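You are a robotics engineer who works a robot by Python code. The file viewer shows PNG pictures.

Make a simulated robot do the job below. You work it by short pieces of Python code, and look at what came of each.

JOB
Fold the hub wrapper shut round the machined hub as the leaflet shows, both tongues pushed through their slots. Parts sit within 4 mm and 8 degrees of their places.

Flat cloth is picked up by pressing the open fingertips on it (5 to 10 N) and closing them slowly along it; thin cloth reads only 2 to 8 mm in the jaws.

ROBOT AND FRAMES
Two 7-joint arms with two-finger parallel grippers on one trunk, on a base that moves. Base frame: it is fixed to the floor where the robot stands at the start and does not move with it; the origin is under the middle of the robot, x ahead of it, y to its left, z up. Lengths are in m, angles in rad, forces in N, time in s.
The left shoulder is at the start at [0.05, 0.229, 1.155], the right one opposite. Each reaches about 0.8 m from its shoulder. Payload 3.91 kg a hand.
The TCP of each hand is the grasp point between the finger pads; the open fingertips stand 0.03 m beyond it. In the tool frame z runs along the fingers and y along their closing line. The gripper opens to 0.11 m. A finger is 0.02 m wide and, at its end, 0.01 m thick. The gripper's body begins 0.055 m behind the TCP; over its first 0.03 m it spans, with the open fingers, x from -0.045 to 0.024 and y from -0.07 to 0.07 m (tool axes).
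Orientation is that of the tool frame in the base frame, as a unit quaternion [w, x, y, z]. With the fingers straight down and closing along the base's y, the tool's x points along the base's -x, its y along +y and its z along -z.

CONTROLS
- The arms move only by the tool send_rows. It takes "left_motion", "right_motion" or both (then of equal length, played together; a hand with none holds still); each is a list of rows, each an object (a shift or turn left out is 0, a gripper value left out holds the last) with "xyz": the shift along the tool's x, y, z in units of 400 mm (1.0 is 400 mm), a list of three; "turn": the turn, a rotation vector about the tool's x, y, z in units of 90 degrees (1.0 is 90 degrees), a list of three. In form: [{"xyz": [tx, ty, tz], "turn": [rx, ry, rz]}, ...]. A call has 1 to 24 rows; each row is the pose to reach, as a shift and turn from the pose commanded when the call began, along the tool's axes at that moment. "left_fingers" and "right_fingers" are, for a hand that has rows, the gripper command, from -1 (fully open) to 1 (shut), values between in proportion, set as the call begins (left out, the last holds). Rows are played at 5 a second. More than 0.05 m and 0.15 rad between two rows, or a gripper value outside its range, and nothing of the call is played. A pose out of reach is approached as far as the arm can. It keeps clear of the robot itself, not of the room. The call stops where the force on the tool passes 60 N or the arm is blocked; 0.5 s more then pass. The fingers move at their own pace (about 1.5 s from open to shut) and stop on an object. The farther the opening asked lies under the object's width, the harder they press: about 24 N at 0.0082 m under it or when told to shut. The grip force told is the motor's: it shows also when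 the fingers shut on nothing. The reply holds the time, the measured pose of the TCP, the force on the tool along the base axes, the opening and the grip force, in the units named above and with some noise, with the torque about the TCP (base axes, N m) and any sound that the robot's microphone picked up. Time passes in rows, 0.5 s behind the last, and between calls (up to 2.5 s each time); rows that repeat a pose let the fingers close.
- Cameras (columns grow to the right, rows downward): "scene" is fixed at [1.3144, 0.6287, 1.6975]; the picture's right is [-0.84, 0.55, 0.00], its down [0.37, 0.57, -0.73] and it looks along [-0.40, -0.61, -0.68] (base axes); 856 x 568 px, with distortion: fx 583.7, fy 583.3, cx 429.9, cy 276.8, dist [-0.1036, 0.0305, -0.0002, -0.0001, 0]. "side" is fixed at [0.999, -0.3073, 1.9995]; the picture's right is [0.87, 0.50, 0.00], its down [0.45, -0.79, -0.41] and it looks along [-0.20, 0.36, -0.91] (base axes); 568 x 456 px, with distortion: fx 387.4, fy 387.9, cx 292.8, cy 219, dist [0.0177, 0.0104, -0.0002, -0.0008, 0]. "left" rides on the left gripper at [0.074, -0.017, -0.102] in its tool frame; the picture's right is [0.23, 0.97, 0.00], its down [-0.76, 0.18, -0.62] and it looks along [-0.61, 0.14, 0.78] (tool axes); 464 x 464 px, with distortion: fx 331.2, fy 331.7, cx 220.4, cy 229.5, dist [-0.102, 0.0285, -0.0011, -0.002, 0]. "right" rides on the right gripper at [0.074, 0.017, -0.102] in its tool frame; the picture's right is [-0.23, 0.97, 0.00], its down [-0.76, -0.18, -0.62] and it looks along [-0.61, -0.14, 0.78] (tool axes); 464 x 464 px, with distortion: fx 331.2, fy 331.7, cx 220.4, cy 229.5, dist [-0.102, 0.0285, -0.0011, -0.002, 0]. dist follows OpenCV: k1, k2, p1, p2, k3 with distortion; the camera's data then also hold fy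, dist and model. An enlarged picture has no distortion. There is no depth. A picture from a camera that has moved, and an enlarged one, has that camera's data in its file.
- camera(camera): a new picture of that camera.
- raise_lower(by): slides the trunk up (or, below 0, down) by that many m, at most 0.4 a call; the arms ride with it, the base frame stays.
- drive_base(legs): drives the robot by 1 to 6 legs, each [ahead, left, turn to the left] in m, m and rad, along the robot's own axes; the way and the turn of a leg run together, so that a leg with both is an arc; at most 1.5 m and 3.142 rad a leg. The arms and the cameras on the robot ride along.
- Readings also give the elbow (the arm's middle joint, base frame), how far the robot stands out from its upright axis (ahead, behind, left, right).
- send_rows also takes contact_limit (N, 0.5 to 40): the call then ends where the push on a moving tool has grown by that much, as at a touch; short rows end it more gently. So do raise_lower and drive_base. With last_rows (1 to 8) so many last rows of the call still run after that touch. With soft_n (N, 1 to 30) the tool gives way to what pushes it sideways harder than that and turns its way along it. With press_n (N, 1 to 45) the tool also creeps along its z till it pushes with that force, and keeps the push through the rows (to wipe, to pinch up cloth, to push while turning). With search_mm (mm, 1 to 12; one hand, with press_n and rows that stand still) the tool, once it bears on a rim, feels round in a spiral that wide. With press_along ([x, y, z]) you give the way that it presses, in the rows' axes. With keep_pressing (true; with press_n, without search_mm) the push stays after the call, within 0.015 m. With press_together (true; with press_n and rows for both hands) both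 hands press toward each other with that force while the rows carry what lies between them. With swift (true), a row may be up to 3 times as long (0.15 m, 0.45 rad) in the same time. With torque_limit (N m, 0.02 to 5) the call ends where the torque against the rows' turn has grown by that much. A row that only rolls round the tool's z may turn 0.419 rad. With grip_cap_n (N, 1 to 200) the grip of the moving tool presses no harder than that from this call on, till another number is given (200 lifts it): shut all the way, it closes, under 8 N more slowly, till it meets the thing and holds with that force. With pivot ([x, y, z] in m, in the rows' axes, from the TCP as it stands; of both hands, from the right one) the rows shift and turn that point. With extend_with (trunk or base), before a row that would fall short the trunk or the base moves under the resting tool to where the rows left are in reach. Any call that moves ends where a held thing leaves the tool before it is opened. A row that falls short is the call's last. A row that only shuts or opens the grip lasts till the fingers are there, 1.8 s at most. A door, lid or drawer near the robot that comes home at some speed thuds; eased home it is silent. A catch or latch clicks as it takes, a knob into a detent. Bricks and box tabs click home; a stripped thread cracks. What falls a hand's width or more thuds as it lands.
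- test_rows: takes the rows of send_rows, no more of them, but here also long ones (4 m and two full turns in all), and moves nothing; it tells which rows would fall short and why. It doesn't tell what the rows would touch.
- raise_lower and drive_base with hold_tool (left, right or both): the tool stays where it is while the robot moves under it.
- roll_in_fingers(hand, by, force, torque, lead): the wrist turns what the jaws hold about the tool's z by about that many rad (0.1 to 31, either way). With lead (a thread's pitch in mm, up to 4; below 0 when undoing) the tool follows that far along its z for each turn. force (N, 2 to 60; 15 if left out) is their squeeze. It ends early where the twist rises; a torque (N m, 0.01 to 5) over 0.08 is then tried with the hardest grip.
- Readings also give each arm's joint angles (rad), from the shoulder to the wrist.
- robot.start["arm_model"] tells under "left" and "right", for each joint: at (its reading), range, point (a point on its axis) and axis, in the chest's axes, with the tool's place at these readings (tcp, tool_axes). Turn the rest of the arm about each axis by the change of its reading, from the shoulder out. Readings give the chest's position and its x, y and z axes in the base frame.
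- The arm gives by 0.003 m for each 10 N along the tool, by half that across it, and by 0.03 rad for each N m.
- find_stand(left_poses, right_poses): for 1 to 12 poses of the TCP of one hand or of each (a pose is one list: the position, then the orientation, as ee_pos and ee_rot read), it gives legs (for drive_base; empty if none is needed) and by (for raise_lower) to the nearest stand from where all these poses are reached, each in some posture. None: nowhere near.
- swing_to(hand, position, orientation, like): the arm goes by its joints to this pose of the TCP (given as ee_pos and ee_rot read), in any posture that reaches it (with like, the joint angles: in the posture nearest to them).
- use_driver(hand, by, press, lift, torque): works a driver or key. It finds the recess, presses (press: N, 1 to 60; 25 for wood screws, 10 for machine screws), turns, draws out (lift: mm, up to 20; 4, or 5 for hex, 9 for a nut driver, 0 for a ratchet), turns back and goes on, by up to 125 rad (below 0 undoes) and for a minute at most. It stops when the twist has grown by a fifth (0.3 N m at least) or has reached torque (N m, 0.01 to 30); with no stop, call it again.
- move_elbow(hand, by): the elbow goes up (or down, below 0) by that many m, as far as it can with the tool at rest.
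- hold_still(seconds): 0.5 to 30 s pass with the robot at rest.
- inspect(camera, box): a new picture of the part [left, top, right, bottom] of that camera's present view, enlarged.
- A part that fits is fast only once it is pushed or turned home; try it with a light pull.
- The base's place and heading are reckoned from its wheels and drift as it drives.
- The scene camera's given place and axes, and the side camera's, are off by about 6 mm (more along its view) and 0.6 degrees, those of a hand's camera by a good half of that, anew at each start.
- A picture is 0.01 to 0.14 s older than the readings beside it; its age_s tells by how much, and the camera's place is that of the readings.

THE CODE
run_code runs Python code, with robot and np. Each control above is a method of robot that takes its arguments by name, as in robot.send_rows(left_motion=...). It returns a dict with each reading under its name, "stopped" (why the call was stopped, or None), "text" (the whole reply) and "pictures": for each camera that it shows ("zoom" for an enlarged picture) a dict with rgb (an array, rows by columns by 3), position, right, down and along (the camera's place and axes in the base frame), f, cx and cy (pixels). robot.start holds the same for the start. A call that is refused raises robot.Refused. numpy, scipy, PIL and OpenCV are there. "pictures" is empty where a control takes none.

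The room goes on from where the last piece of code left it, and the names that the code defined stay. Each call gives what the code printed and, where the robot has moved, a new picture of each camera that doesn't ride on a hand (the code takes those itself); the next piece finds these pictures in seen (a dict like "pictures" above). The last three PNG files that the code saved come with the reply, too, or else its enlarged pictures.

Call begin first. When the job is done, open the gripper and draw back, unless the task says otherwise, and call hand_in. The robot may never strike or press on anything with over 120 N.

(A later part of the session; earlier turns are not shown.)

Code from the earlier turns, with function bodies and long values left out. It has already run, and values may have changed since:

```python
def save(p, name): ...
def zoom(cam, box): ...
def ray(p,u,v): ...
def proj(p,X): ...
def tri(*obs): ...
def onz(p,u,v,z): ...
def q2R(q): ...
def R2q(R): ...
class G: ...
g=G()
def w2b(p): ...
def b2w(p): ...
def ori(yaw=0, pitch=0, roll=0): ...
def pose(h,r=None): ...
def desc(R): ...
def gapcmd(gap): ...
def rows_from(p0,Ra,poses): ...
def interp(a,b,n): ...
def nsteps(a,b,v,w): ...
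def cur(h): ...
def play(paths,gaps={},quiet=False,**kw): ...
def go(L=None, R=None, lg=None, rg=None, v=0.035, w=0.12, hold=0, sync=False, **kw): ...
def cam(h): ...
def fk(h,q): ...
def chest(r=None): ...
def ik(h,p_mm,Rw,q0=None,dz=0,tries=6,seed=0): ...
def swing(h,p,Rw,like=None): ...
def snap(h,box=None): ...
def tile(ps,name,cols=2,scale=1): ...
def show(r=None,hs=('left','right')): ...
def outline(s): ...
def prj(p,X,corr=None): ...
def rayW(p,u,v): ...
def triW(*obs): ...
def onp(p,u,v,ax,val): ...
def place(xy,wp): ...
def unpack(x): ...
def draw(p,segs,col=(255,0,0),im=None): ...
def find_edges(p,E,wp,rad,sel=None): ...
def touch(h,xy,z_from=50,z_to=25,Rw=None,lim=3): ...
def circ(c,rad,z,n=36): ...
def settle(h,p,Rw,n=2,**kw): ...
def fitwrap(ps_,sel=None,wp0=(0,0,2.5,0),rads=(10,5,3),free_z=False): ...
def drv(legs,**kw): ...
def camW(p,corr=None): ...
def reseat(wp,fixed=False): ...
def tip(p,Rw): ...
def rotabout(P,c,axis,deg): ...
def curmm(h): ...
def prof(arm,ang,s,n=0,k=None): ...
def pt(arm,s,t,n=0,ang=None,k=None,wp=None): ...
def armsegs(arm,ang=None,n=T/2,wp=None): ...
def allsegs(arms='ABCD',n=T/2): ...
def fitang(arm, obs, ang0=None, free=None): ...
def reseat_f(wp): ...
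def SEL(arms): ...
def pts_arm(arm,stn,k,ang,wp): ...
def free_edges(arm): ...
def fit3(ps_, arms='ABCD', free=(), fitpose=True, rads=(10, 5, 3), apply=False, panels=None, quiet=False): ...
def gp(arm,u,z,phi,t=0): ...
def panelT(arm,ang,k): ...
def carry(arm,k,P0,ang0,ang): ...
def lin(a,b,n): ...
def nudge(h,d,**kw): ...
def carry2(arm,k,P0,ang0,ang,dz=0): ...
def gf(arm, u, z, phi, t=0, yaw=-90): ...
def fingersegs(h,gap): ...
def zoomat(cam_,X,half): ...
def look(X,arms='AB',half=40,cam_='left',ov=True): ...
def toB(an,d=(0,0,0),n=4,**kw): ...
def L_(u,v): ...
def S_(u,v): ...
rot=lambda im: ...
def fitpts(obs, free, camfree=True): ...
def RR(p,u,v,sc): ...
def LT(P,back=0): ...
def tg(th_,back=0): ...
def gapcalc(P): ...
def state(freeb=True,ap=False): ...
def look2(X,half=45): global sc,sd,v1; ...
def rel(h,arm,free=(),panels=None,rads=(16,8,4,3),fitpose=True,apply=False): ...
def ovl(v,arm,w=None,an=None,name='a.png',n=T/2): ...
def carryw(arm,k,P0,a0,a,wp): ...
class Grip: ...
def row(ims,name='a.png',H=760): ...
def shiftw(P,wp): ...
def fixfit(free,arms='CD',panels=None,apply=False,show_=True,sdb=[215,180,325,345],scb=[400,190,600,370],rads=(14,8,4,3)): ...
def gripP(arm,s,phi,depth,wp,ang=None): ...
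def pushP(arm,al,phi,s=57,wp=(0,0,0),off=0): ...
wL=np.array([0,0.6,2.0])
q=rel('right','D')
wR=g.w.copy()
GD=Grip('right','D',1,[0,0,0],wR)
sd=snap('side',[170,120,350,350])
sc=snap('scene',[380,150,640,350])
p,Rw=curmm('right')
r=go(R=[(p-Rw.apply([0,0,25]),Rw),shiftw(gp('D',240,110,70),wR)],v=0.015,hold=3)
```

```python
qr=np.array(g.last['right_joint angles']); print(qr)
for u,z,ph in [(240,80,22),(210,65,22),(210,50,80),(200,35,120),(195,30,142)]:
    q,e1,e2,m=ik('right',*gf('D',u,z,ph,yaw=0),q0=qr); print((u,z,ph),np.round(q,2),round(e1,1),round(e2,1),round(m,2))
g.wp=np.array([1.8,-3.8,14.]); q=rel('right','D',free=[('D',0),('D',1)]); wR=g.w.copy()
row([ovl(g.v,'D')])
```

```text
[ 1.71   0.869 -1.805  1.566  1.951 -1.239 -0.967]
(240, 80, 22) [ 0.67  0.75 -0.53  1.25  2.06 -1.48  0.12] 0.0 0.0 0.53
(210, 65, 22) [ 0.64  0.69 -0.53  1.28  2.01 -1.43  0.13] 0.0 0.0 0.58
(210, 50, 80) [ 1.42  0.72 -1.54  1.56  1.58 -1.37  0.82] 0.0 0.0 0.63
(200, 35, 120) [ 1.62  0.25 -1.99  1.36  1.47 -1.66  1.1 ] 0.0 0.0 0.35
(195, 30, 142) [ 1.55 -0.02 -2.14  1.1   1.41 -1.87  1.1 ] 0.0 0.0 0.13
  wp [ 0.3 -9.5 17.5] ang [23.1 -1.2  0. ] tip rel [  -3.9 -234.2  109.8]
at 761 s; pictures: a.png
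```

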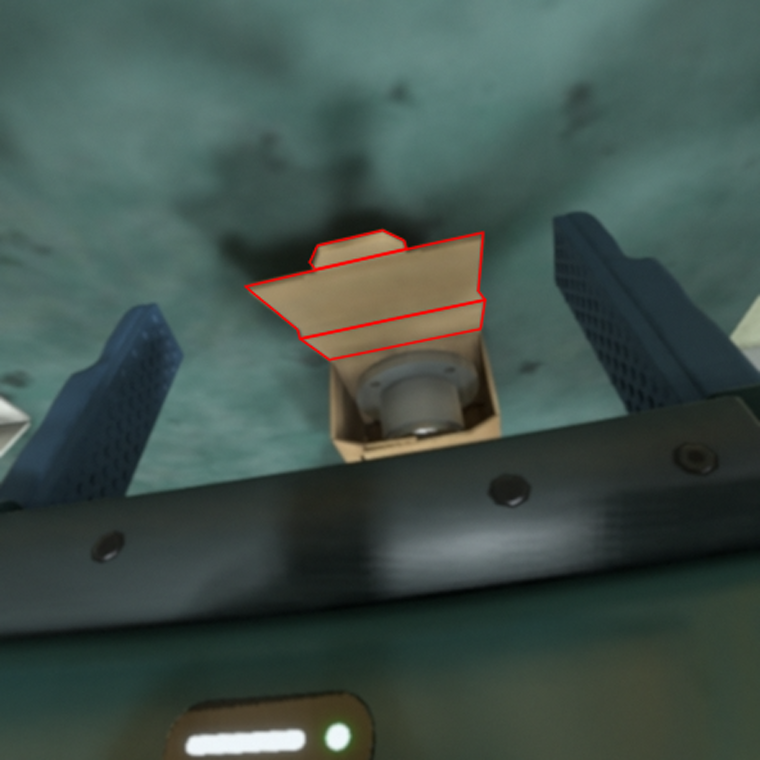

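```python
wR=np.array([1.5,-3.9,15.]); g.wp=wR.copy()
def faceP(s,wp,ang=None):
    an=g.ang['D'] if ang is None else ang; u,z=prof('D',an,s); return shiftw(gf('D',u,z,sum(an),yaw=0),wp)
r=go(R=[shiftw(gf('D',262,110,60,yaw=0),wR),faceP(262,wR)],rg=0.03,v=0.02,hold=2)
r=go(R=faceP(226,wR),v=0.008,hold=3,contact_limit=3)
v=snap('right'); sd=snap('side',[200,280,280,360]); sc=snap('scene',[370,185,470,265])
g.w=wR; g.an=g.ang
row([ovl(v,'D',n=0),sd,sc])
```

```text
r tcp [   3.9 -278.    92.1] tip [   3.6 -250.3   80.7] ypr [ 0.9  0.2 67.7] F [ 0.2 -0.3 -0.3] gap 0.0387 grip 0.1
r tcp [   4.  -244.8   78.5] tip [   3.5 -217.1   67.1] ypr [ 0.9 -0.1 67.6] F [-0.1  0.2 -0.3] gap 0.03 grip 0.0
at 768 s; pictures: scene, side, a.png
```

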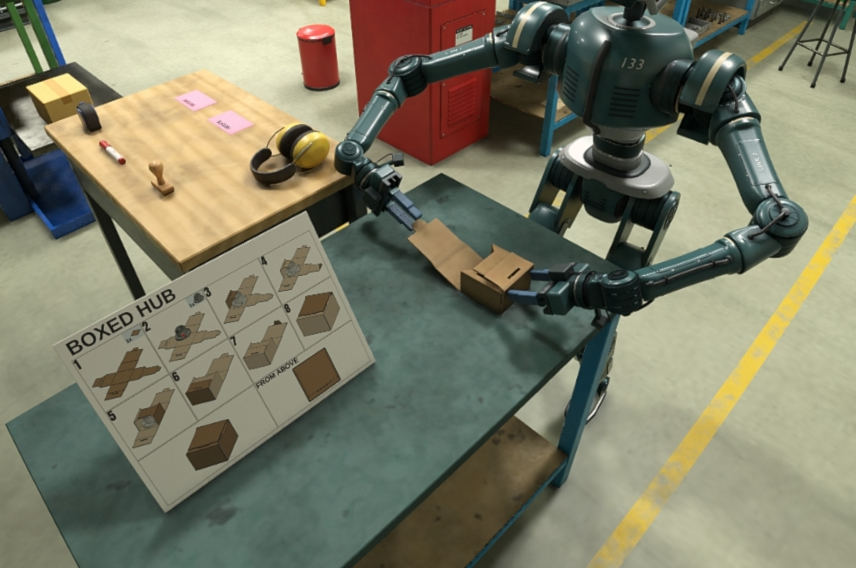

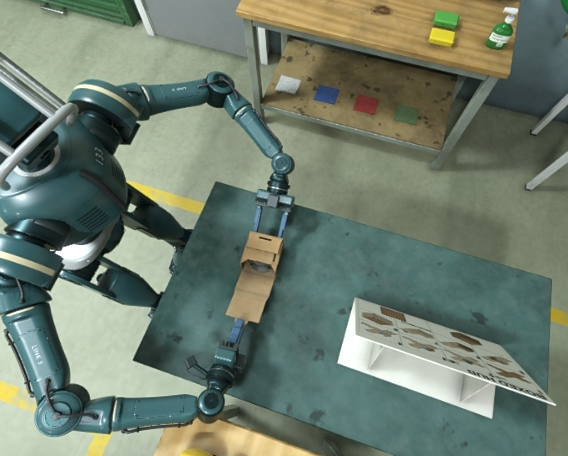

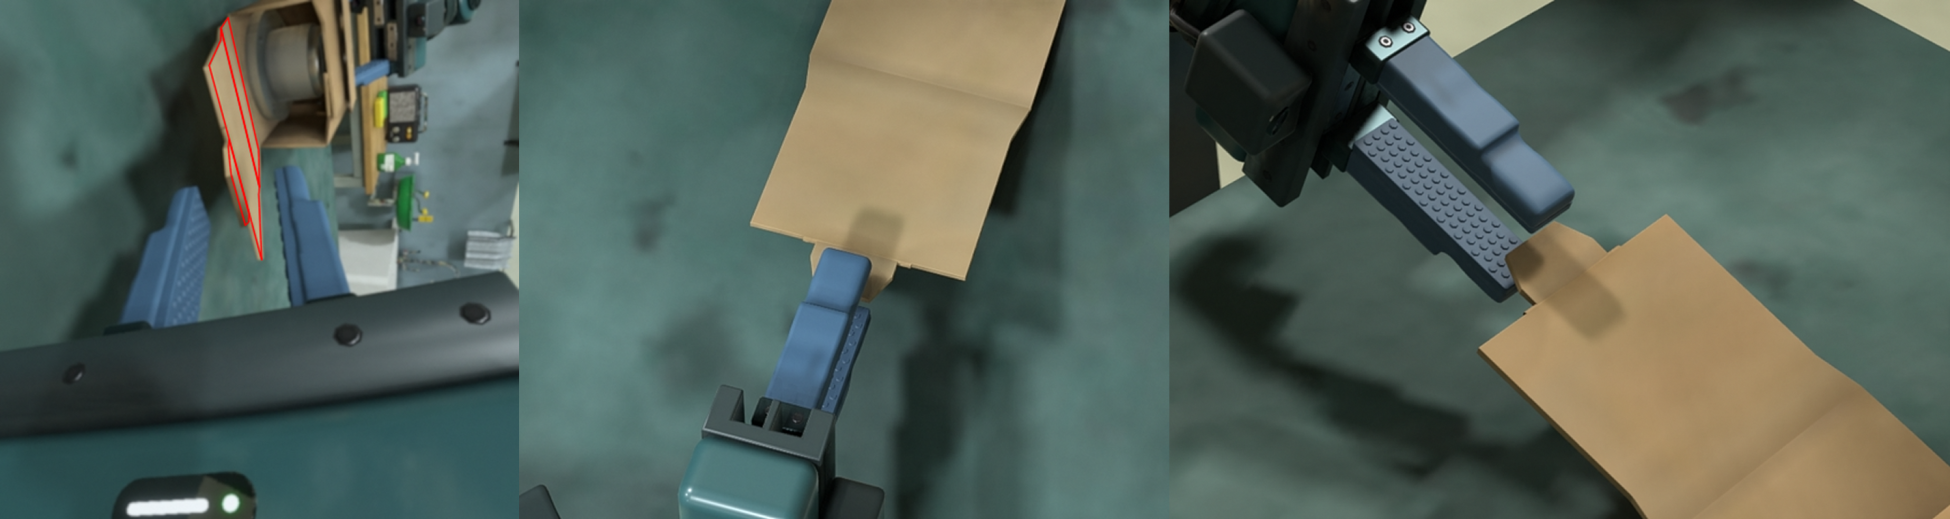

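```python
P=faceP(222.6,wR)
r=go(R=(P[0]+[-0.5,0,-1.0],P[1]),v=0.002,hold=2)
r=go(R=(None,None),rg=0.0,hold=8,grip_cap_n=20)
Xc=pt('D',215,0)
v=zoomat('right',Xc,70); sd=snap('side',[215,295,265,340]); sc=snap('scene',[390,200,450,250])
row([ovl(v,'D',n=1.25),sd,sc])
```

```text
r tcp [   3.1 -240.8   74.5] tip [   2.7 -213.1   63. ] ypr [ 0.7 -0.  67.5] F [ 0.2  0.  -0.2] gap 0.03 grip 0.2
r tcp [   3.  -240.7   74.5] tip [   2.6 -213.    63. ] ypr [ 0.7 -0.  67.5] F [-0.  -0.1  0.1] gap 0.0018 grip 23.8
at 772 s; pictures: scene, side, a.png
```

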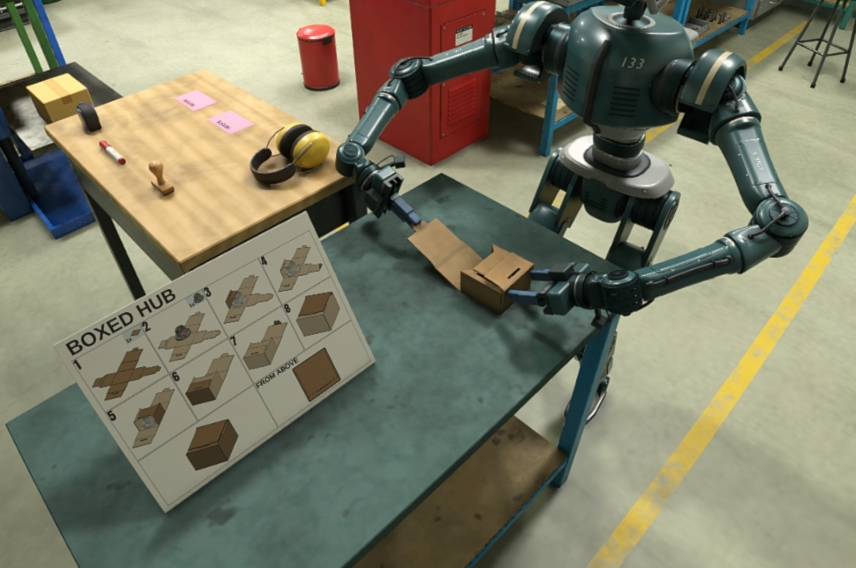

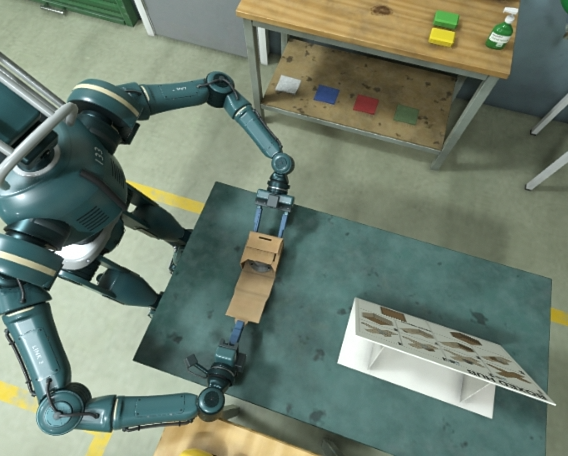

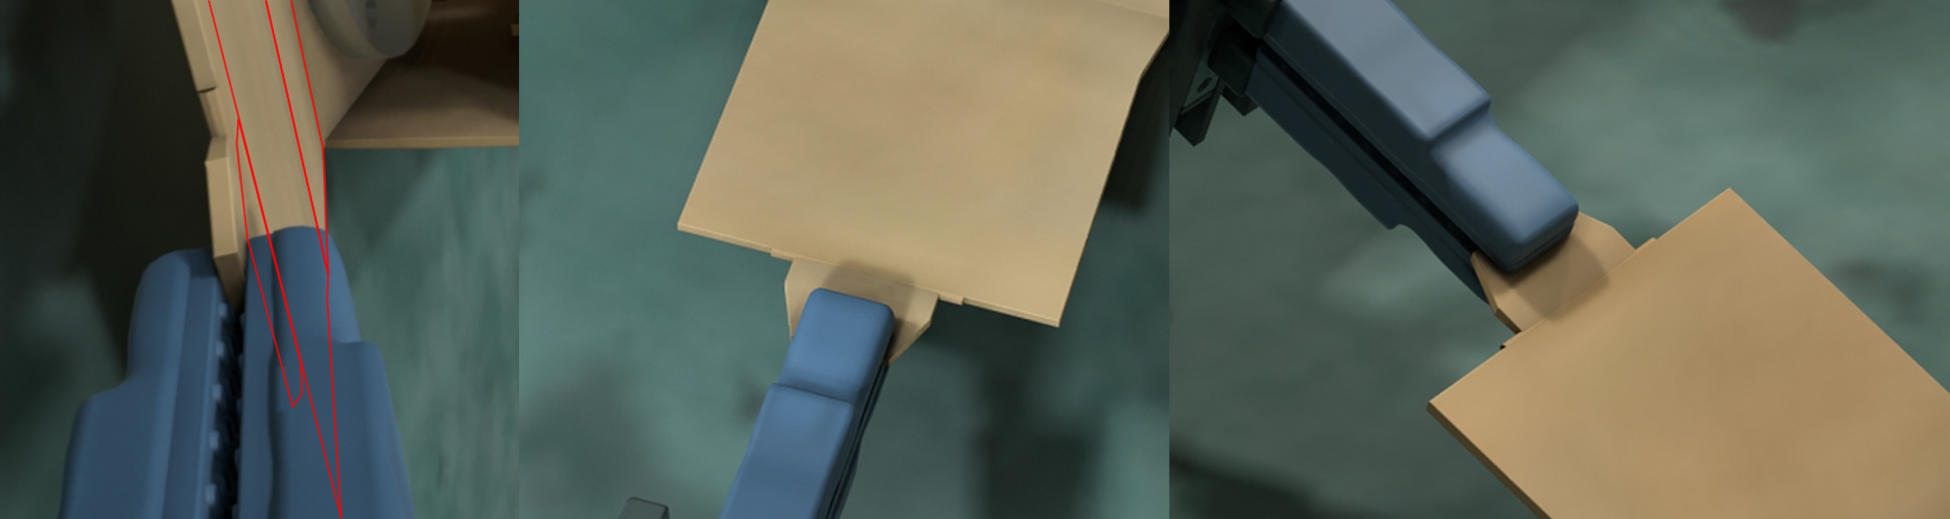

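```python
GT=Grip('right','D',2,[21,0.8,0],wR)
r=GT.to([16,4,45],n=8)
r=GT.to([9,6,100],n=10)
v=snap('right'); sc=snap('scene',[380,170,540,310])
row([v,sc])
```

```text
r tcp [   3.5 -223.3   90.2] tip [   3.4 -210.8   62.9] ypr [ 0.6 -0.  24.5] F [ 0.7 -1.5  0.8] gap 0.0018 grip 23.9
r tcp [   2.7 -192.5   72.2] tip [   2.8 -205.5   45.2] ypr [  0.5  -0.1 -25.6] F [-0.4 -1.4  0.6] gap 0.0018 grip 24.2
at 777 s; pictures: scene, side, a.png
```

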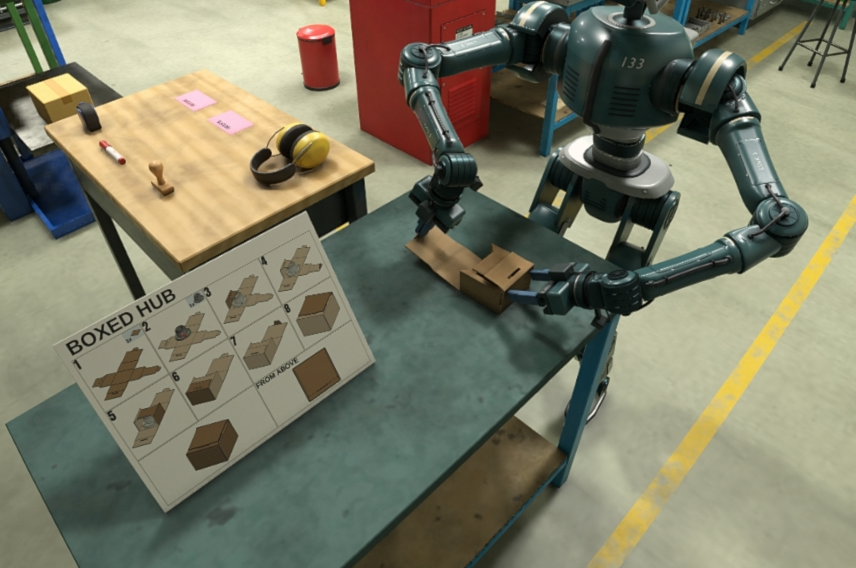

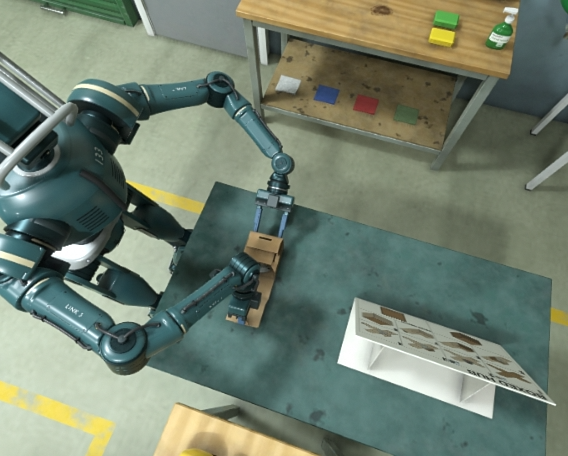

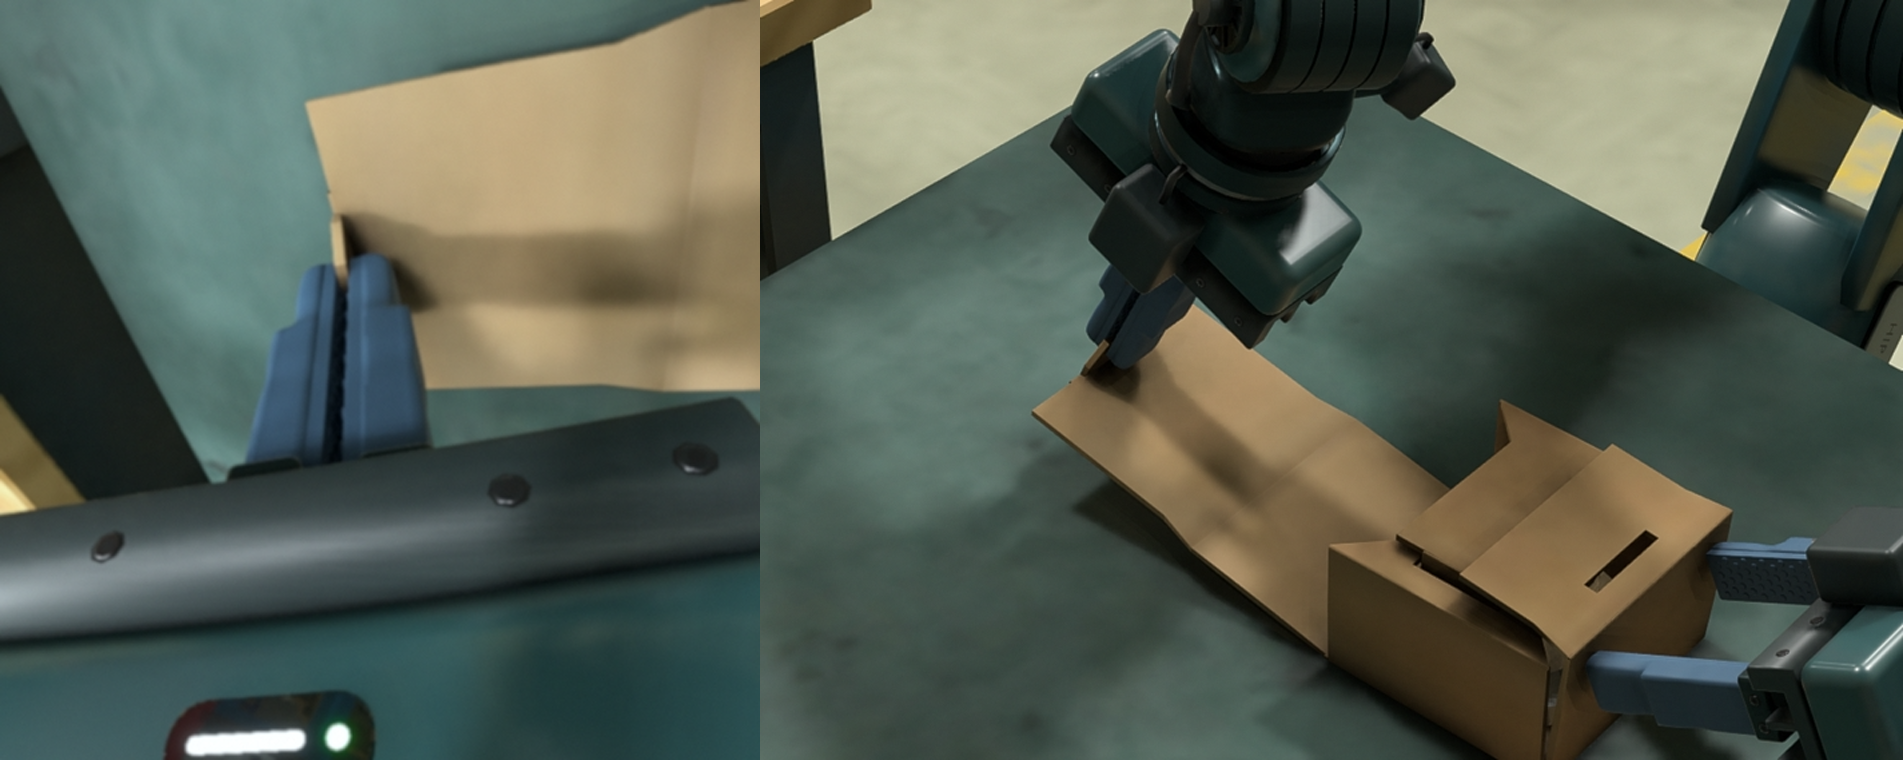

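```python
r=GT.to([7,4,120],n=5)
r=GT.to([6,4,132],n=4)
v0=snap('right'); sc0=snap('scene',[380,170,540,310])
r=GT.to([16,2,96],n=9)
r=go(R=(None,None),rg=0.012,hold=5)
p,Rw=curmm('right')
r=go(R=(p-Rw.apply([0,0,35]),Rw),v=0.008,hold=3)
g.ang['D']=[18,1,93]
v=snap('right')
w,an=fixfit([('C',0),('C',1),('D',0),('D',1),('D',2)],apply=True,show_=False)
sc=snap('scene',[380,170,540,310])
row([v0,v,ovl(sc,'D',w,an)])
```

```text
r tcp [   3.  -185.2   58.3] tip [   3.1 -205.    35.8] ypr [  0.7  -0.4 -41.5] F [ 1.7 -0.6  0.5] gap 0.0018 grip 24.0
r tcp [   3.6 -180.7   48.8] tip [   3.8 -204.5   30.5] ypr [  0.6  -0.1 -52.4] F [ 0.  -1.6  1. ] gap 0.0018 grip 23.7
r tcp [   3.3 -189.5   86.4] tip [   3.5 -202.    59.1] ypr [  0.6   0.  -24.6] F [-0.5 -0.3  0.2] gap 0.0018 grip 23.6
r tcp [   3.6 -190.6   84.6] tip [   3.6 -202.9   57.3] ypr [  0.7  -0.3 -24.3] F [ 0.1  0.1 -0. ] gap 0.0117 grip 0.2
r tcp [   3.6 -174.4  117. ] tip [   3.6 -186.8   89.7] ypr [  0.7  -0.3 -24.3] F [ 0.2  0.1 -0.1] gap 0.0117 grip 0.0
fit wp [ 0.6 -2.3  6.3] {'D': [16.5, 1.3, 86.3], 'C': [86.3, 85.1]} n 193 res 0.2
at 786 s; pictures: scene, side, a.png
```

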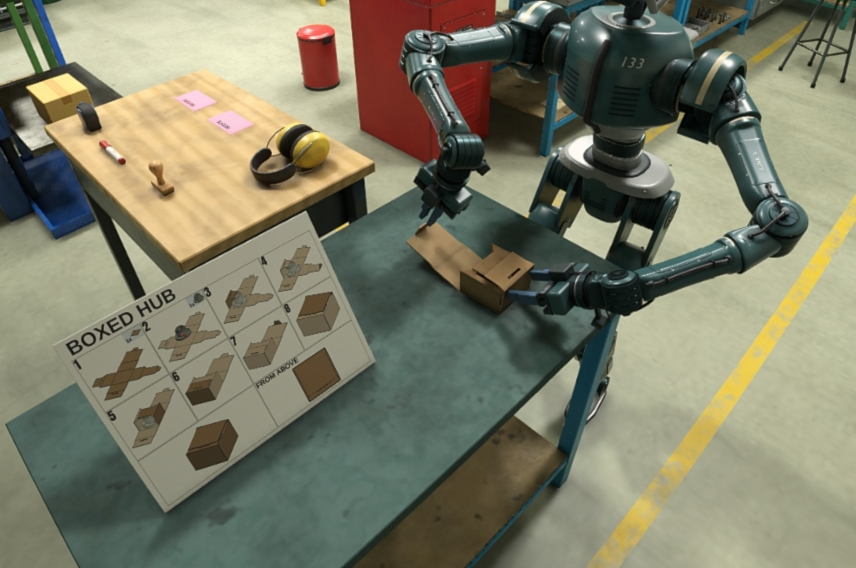

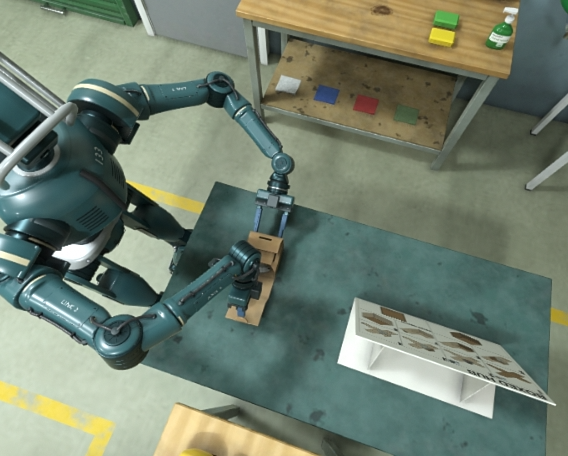

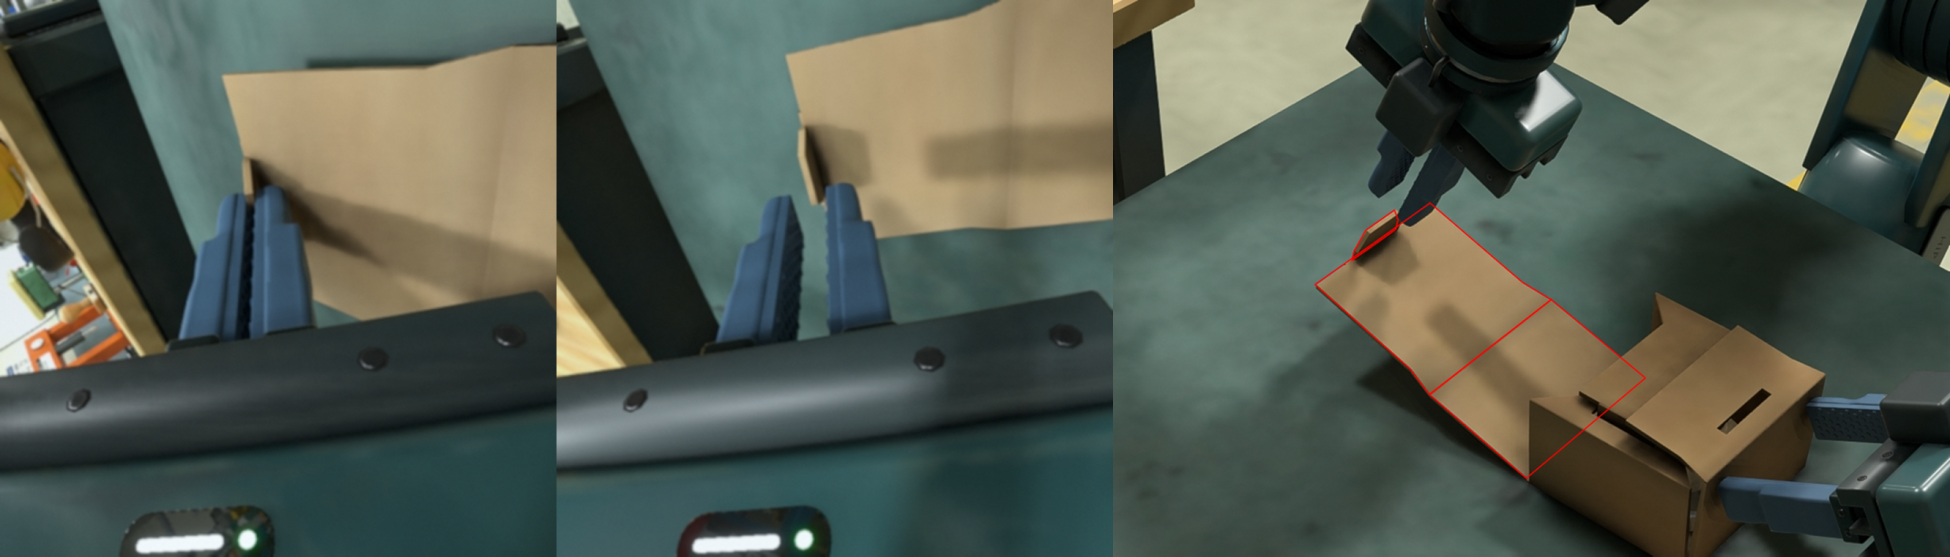

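```python
g.wp=np.array([1.5,-5.5,9.])
v=zoomat('right',pt('D',218,0),55)
vf=snap('right'); w,an=fit3([vf],'D',panels={'D':[0,1]},free=[('D',0)],rads=(10,5,3)); 
ims=[]
for b3 in (86,96):
    a=dict(an); a['D']=[an['D'][0],an['D'][1],b3]; ims.append(ovl(v,'D',w,a,n=-1.25))
row([v]+ims)
print(v['rgb'].shape)
```

```text
fit wp [ 2.5 -7.1 -0.4] {'D': [17.2, 1.3, 86.3]} n 40 res 0.23
(464, 464, 3)
at 786 s; pictures: a.png
```

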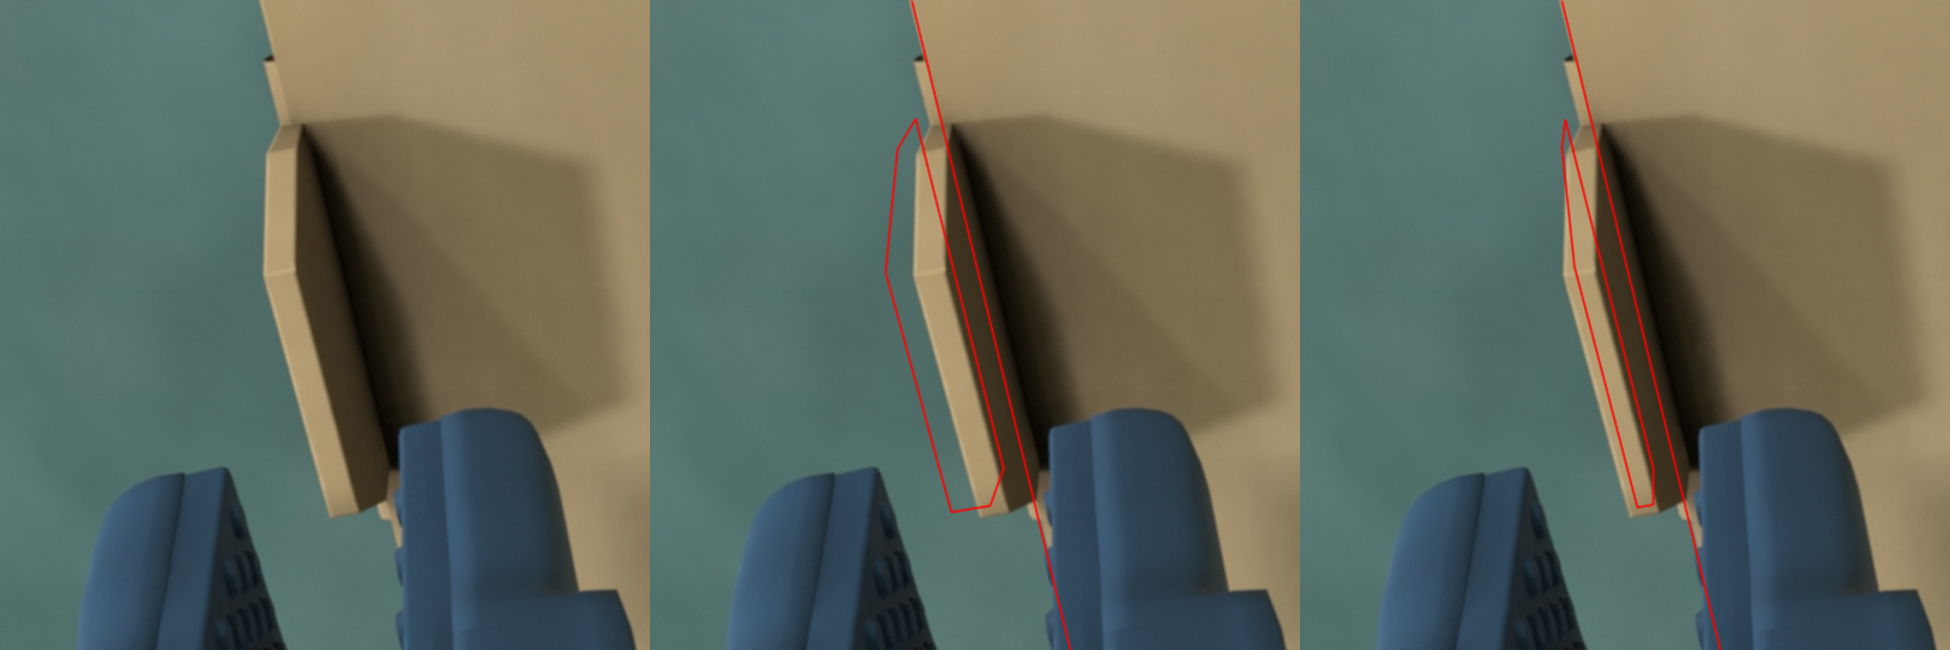

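```python
g.ang['D']=[16.7,1.3,90]
wR=np.array([1.5,-5.7,8.]); g.wp=wR.copy()
r=go(R=[shiftw(gf('D',215,120,90,yaw=0),wR),shiftw(gp('D',235,120,70),wR)],rg=0.11,v=0.02,hold=3)
q=rel('right','D',panels={'D':[0,1]})
r=go(R=[gripP('D',166,33,-62,wR)],v=0.015,hold=2)
r=go(R=[gripP('D',166,33,0,wR)],v=0.008,hold=3,contact_limit=3)
v=snap('right'); sd=snap('side',[200,270,290,360]); sc=snap('scene',[370,185,500,295])
g.w=wR; g.an=g.ang
row([ovl(v,'D',n=-1.25),sd,sc])
```

```text
r tcp [   3.5 -251.2  148.2] tip [   3.4 -241.2  119.9] ypr [90.6 19.6  0.1] F [-0.1  0.4  0.1] gap 0.11 grip 0.1
  wp [  2.  -11.   11.7] ang [16.7  1.3 90. ] tip rel [  -1.4 -230.2  119.9]
r tcp [   1.6 -245.2   84.9] tip [   1.4 -220.2   68.4] ypr [89.9 56.6  0.4] F [-0.1 -0.  -0.3] gap 0.11 grip 0.1
r tcp [   1.1 -193.    50.3] tip [   0.8 -168.    33.8] ypr [89.8 56.6  0.7] F [-0.2  0.2  0.1] gap 0.11 grip 0.1
at 796 s; pictures: scene, side, a.png
```

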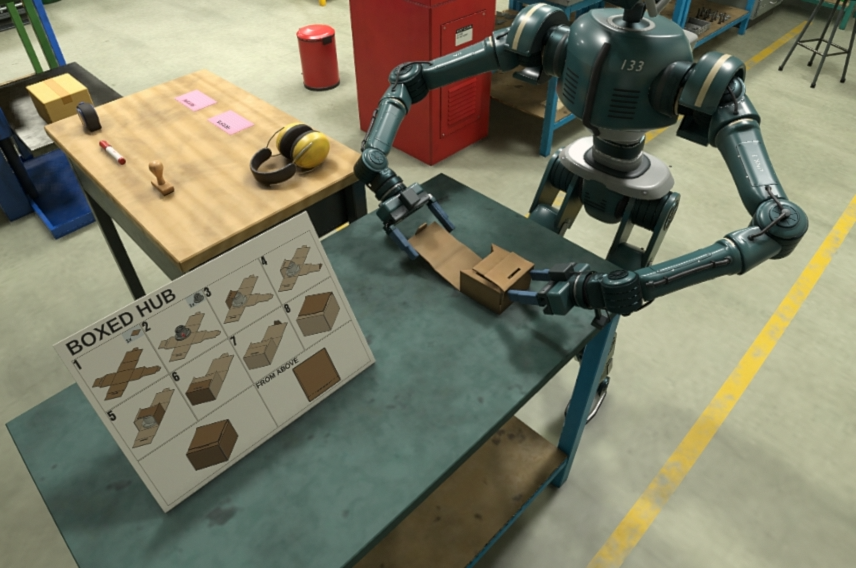

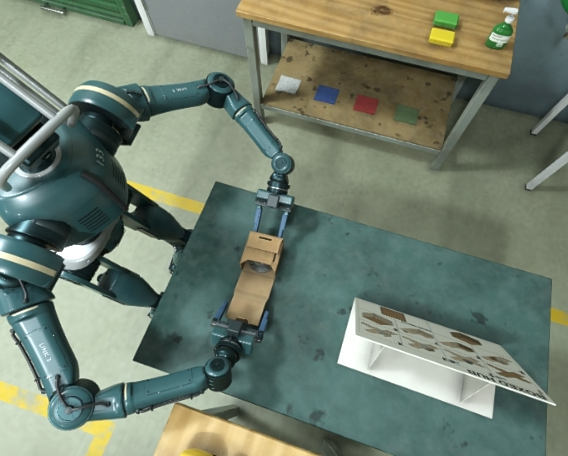

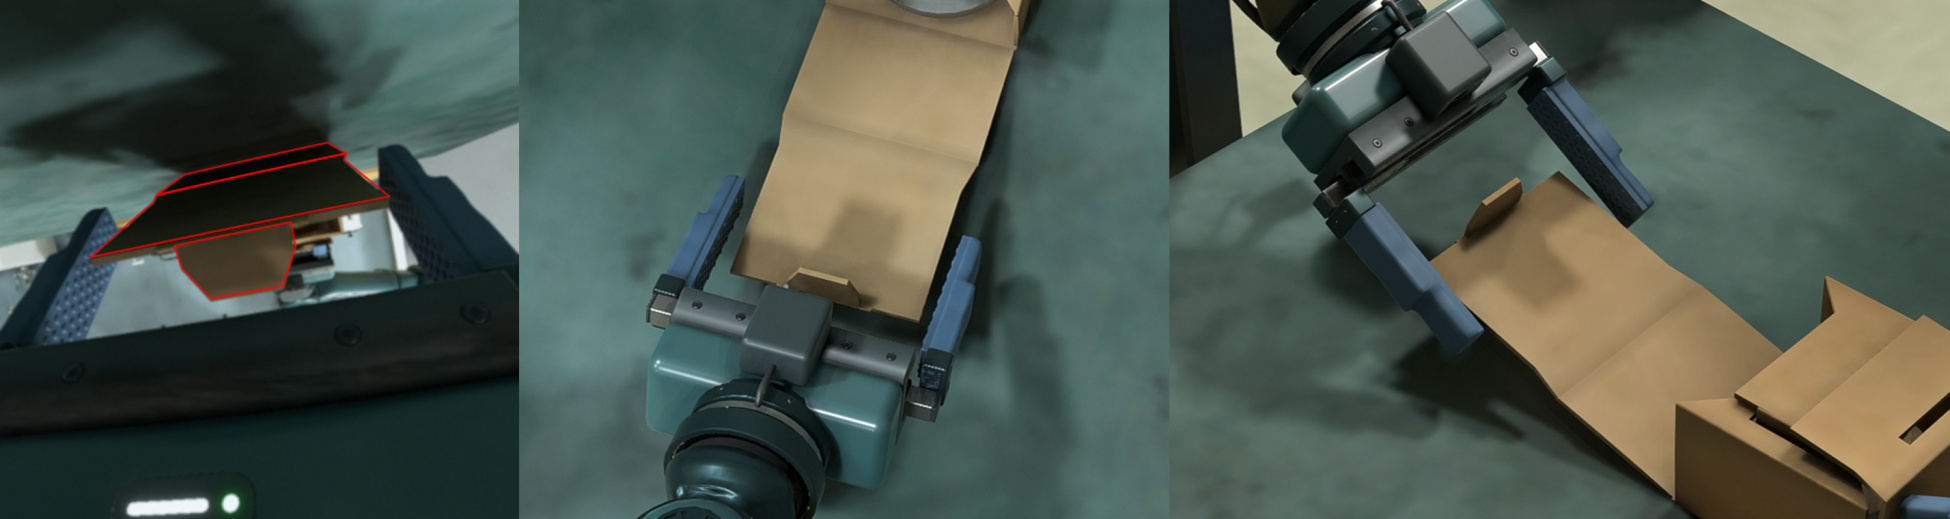

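```python
nudge('right',[1.5,0,0],v=0.002,hold=2)
r=go(R=(None,None),rg=0.0,hold=7,grip_cap_n=16)
GD=Grip('right','D',1,g.ang['D'],wR)
r=GD.to([14,28,90],n=7)
r=GD.to([10,65,90],n=9)
r=GD.to([7,103,90],n=9,contact_limit=7)
show()
g.ang['D']=[7,98,90]
w,an=fixfit([('C',0),('C',1),('D',0),('D',1)],panels={'D':[0,1]})
```

```text
r tcp [   4.5 -192.8   50.6] tip [   4.2 -167.7   34.1] ypr [89.8 56.6  0.7] F [-0.1  0.1 -0.1] gap 0.11 grip 0.1
r tcp [   4.4 -192.7   50.8] tip [   4.1 -167.6   34.3] ypr [89.8 56.6  0.7] F [ 0.1 -0.1 -0.1] gap 0.0944 grip 13.7
r tcp [   4.  -175.9   74.8] tip [   3.8 -159.6   49.6] ypr [90.  32.9  0.4] F [-0.8 -3.6  3.4] gap 0.0944 grip 13.7
r tcp [   3.8 -139.1   89.1] tip [   3.8 -139.4   59.1] ypr [90.3 -0.5 -0.1] F [-0.7 -3.5  3. ] gap 0.0944 grip 13.9
r tcp [  3.5 -93.8  77.6] tip [   3.9 -111.2   53.2] ypr [ 90.  -35.5  -0.7] F [-3.5 -2.1  2.2] gap 0.0944 grip 13.6
l tcp [-0.7 83.3 63.3] tip [-0.6 56.9 49.2] ypr [-89.8  61.9   0.2] F [ 0.1  1.1 -0.6] gap 0.0659 grip 0.3
r tcp [  3.5 -93.8  77.6] tip [   3.9 -111.2   53.2] ypr [ 90.  -35.5  -0.7] F [-3.5 -2.1  2.2] gap 0.0944 grip 13.6
fit wp [ 1.8 -2.  22.7] {'D': [6.2, 103.3, 90.0], 'C': [87.5, 86.4]} n 107 res 0.28
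at 806 s; pictures: scene, side, a.png
```

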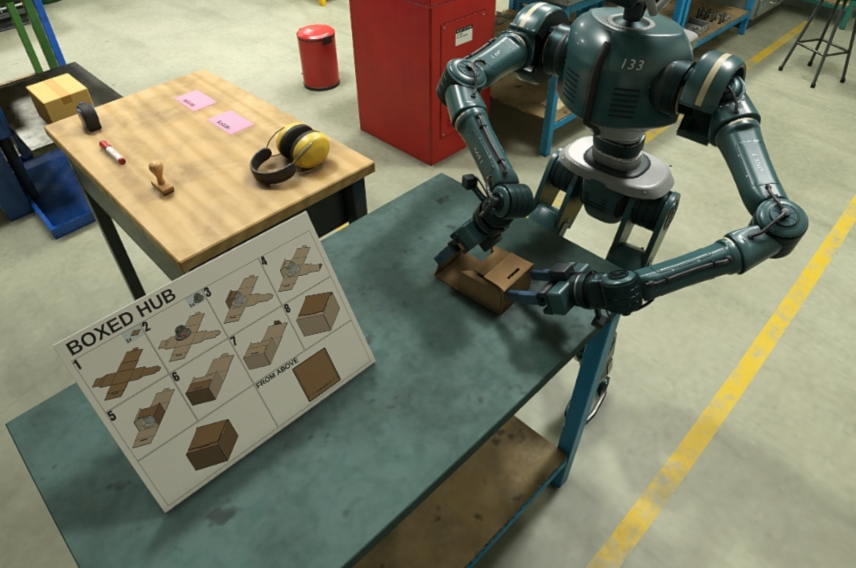

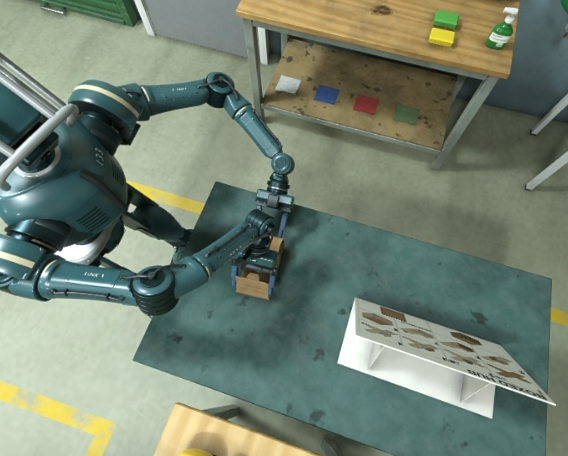

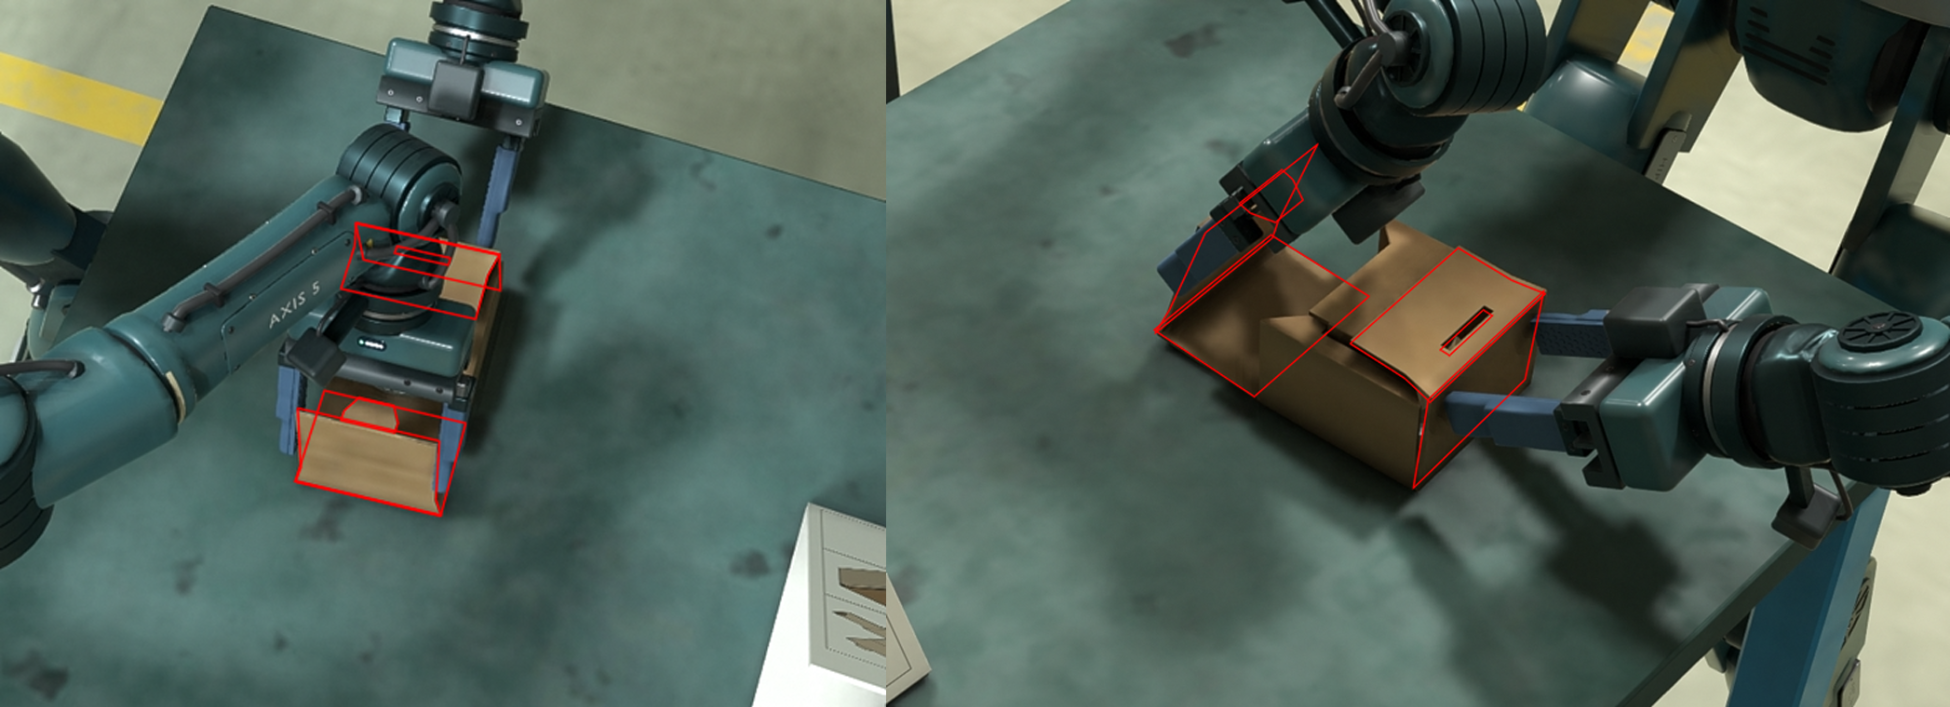

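```python
r=GD.to([14,68,90],n=9)
r=go(R=(None,None),rg=0.11,hold=4)
p,Rw=curmm('right')
wR=np.array([2.5,-5.4,18.])
r=go(R=[(p+[0,-35,15],Rw),shiftw(gp('D',175,80,45),wR)],v=0.012,hold=3)
g.ang['D']=[14,66,90]
w,an=fixfit([('C',0),('C',1),('D',0),('D',1)],apply=True)
```

```text
r tcp [   3.7 -129.4   91.1] tip [   3.8 -133.1   61.3] ypr [90.3 -7.1 -0.1] F [ 0.7 -1.3  0.4] gap 0.0944 grip 13.6
r tcp [   3.7 -129.3   91.1] tip [   3.8 -133.    61.3] ypr [90.3 -7.1 -0.1] F [ 0.1 -0.1  0.1] gap 0.1103 grip 0.0
r tcp [   5.1 -201.8  101. ] tip [   4.8 -180.6   79.7] ypr [90.8 44.8  0.1] F [ 0.1  0.1 -0.1] gap 0.1103 grip 0.0
fit wp [ 1.6 -1.5 17.7] {'D': [12.7, 66.7, 90.0], 'C': [87.4, 86.0]} n 184 res 0.42
at 814 s; pictures: scene, side, a.png
```

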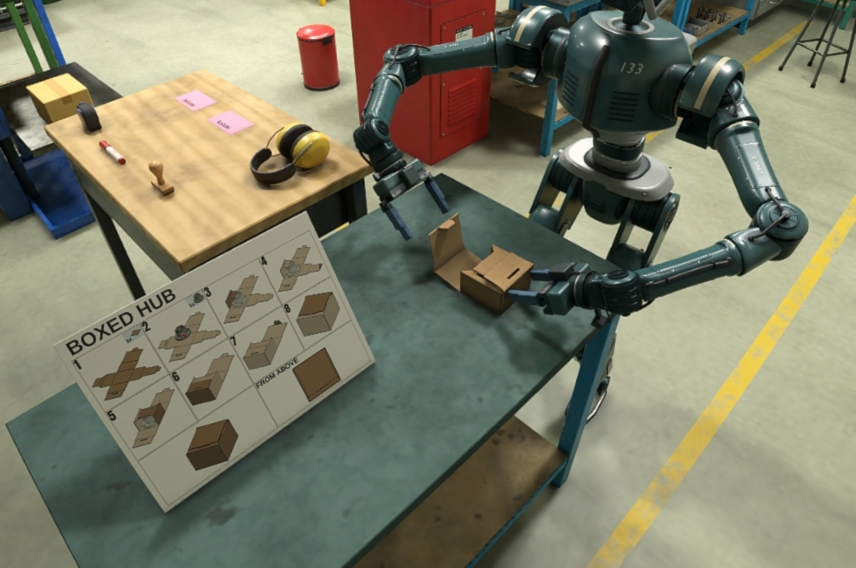

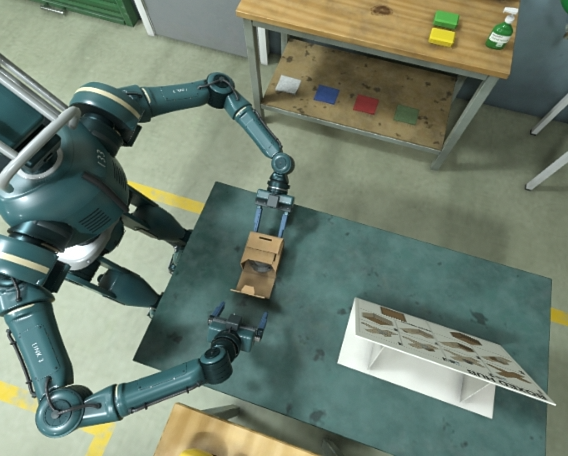

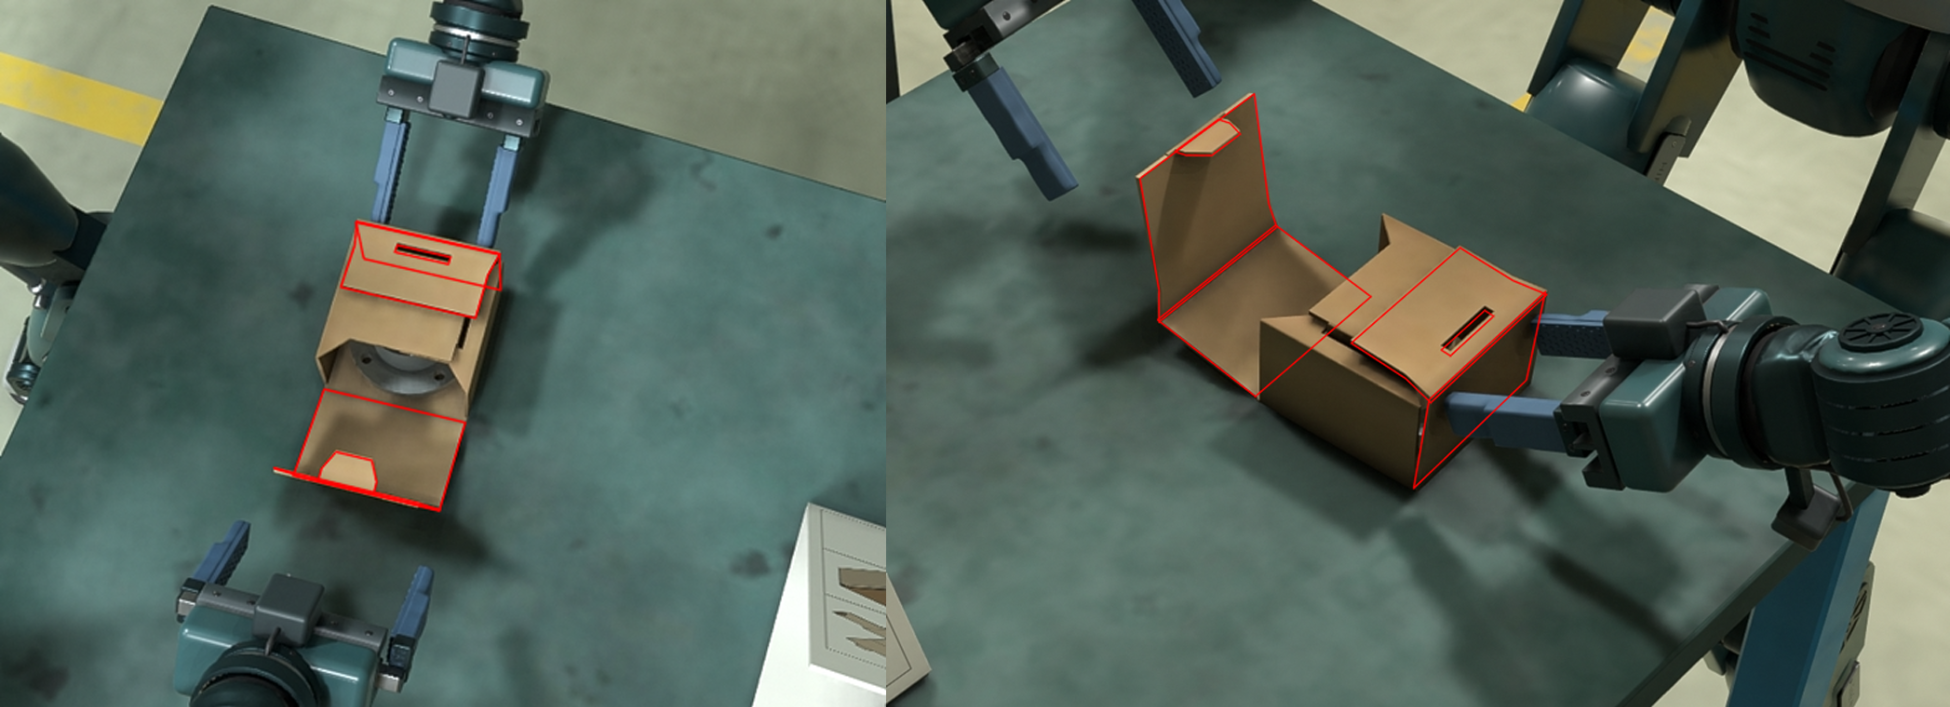

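```python
wR=np.array([2.5,-5.0,19.]); g.wp=wR.copy()
r=go(R=[gripP('D',166,30,-18,wR)],v=0.012,hold=2)
r=go(R=gripP('D',166,30,12,wR),v=0.006,hold=3,contact_limit=3)
v=snap('right'); sd=snap('side',[210,250,300,340]); sc=snap('scene',[380,190,510,300])
g.w=wR; g.an=g.ang
row([ovl(v,'D',n=-1.25),sd,sc])
```

```text
r tcp [   5.7 -174.4   85.6] tip [   5.2 -148.4   70.6] ypr [90.7 60.1  0.3] F [-0.3  0.3 -0.1] gap 0.1103 grip 0.0
r tcp [   4.2 -147.8   70.7] tip [   3.6 -121.9   55.6] ypr [90.8 59.8  0.3] F [ 0.3 -0.1 -0.2] gap 0.1103 grip 0.0
at 817 s; pictures: scene, side, a.png
```

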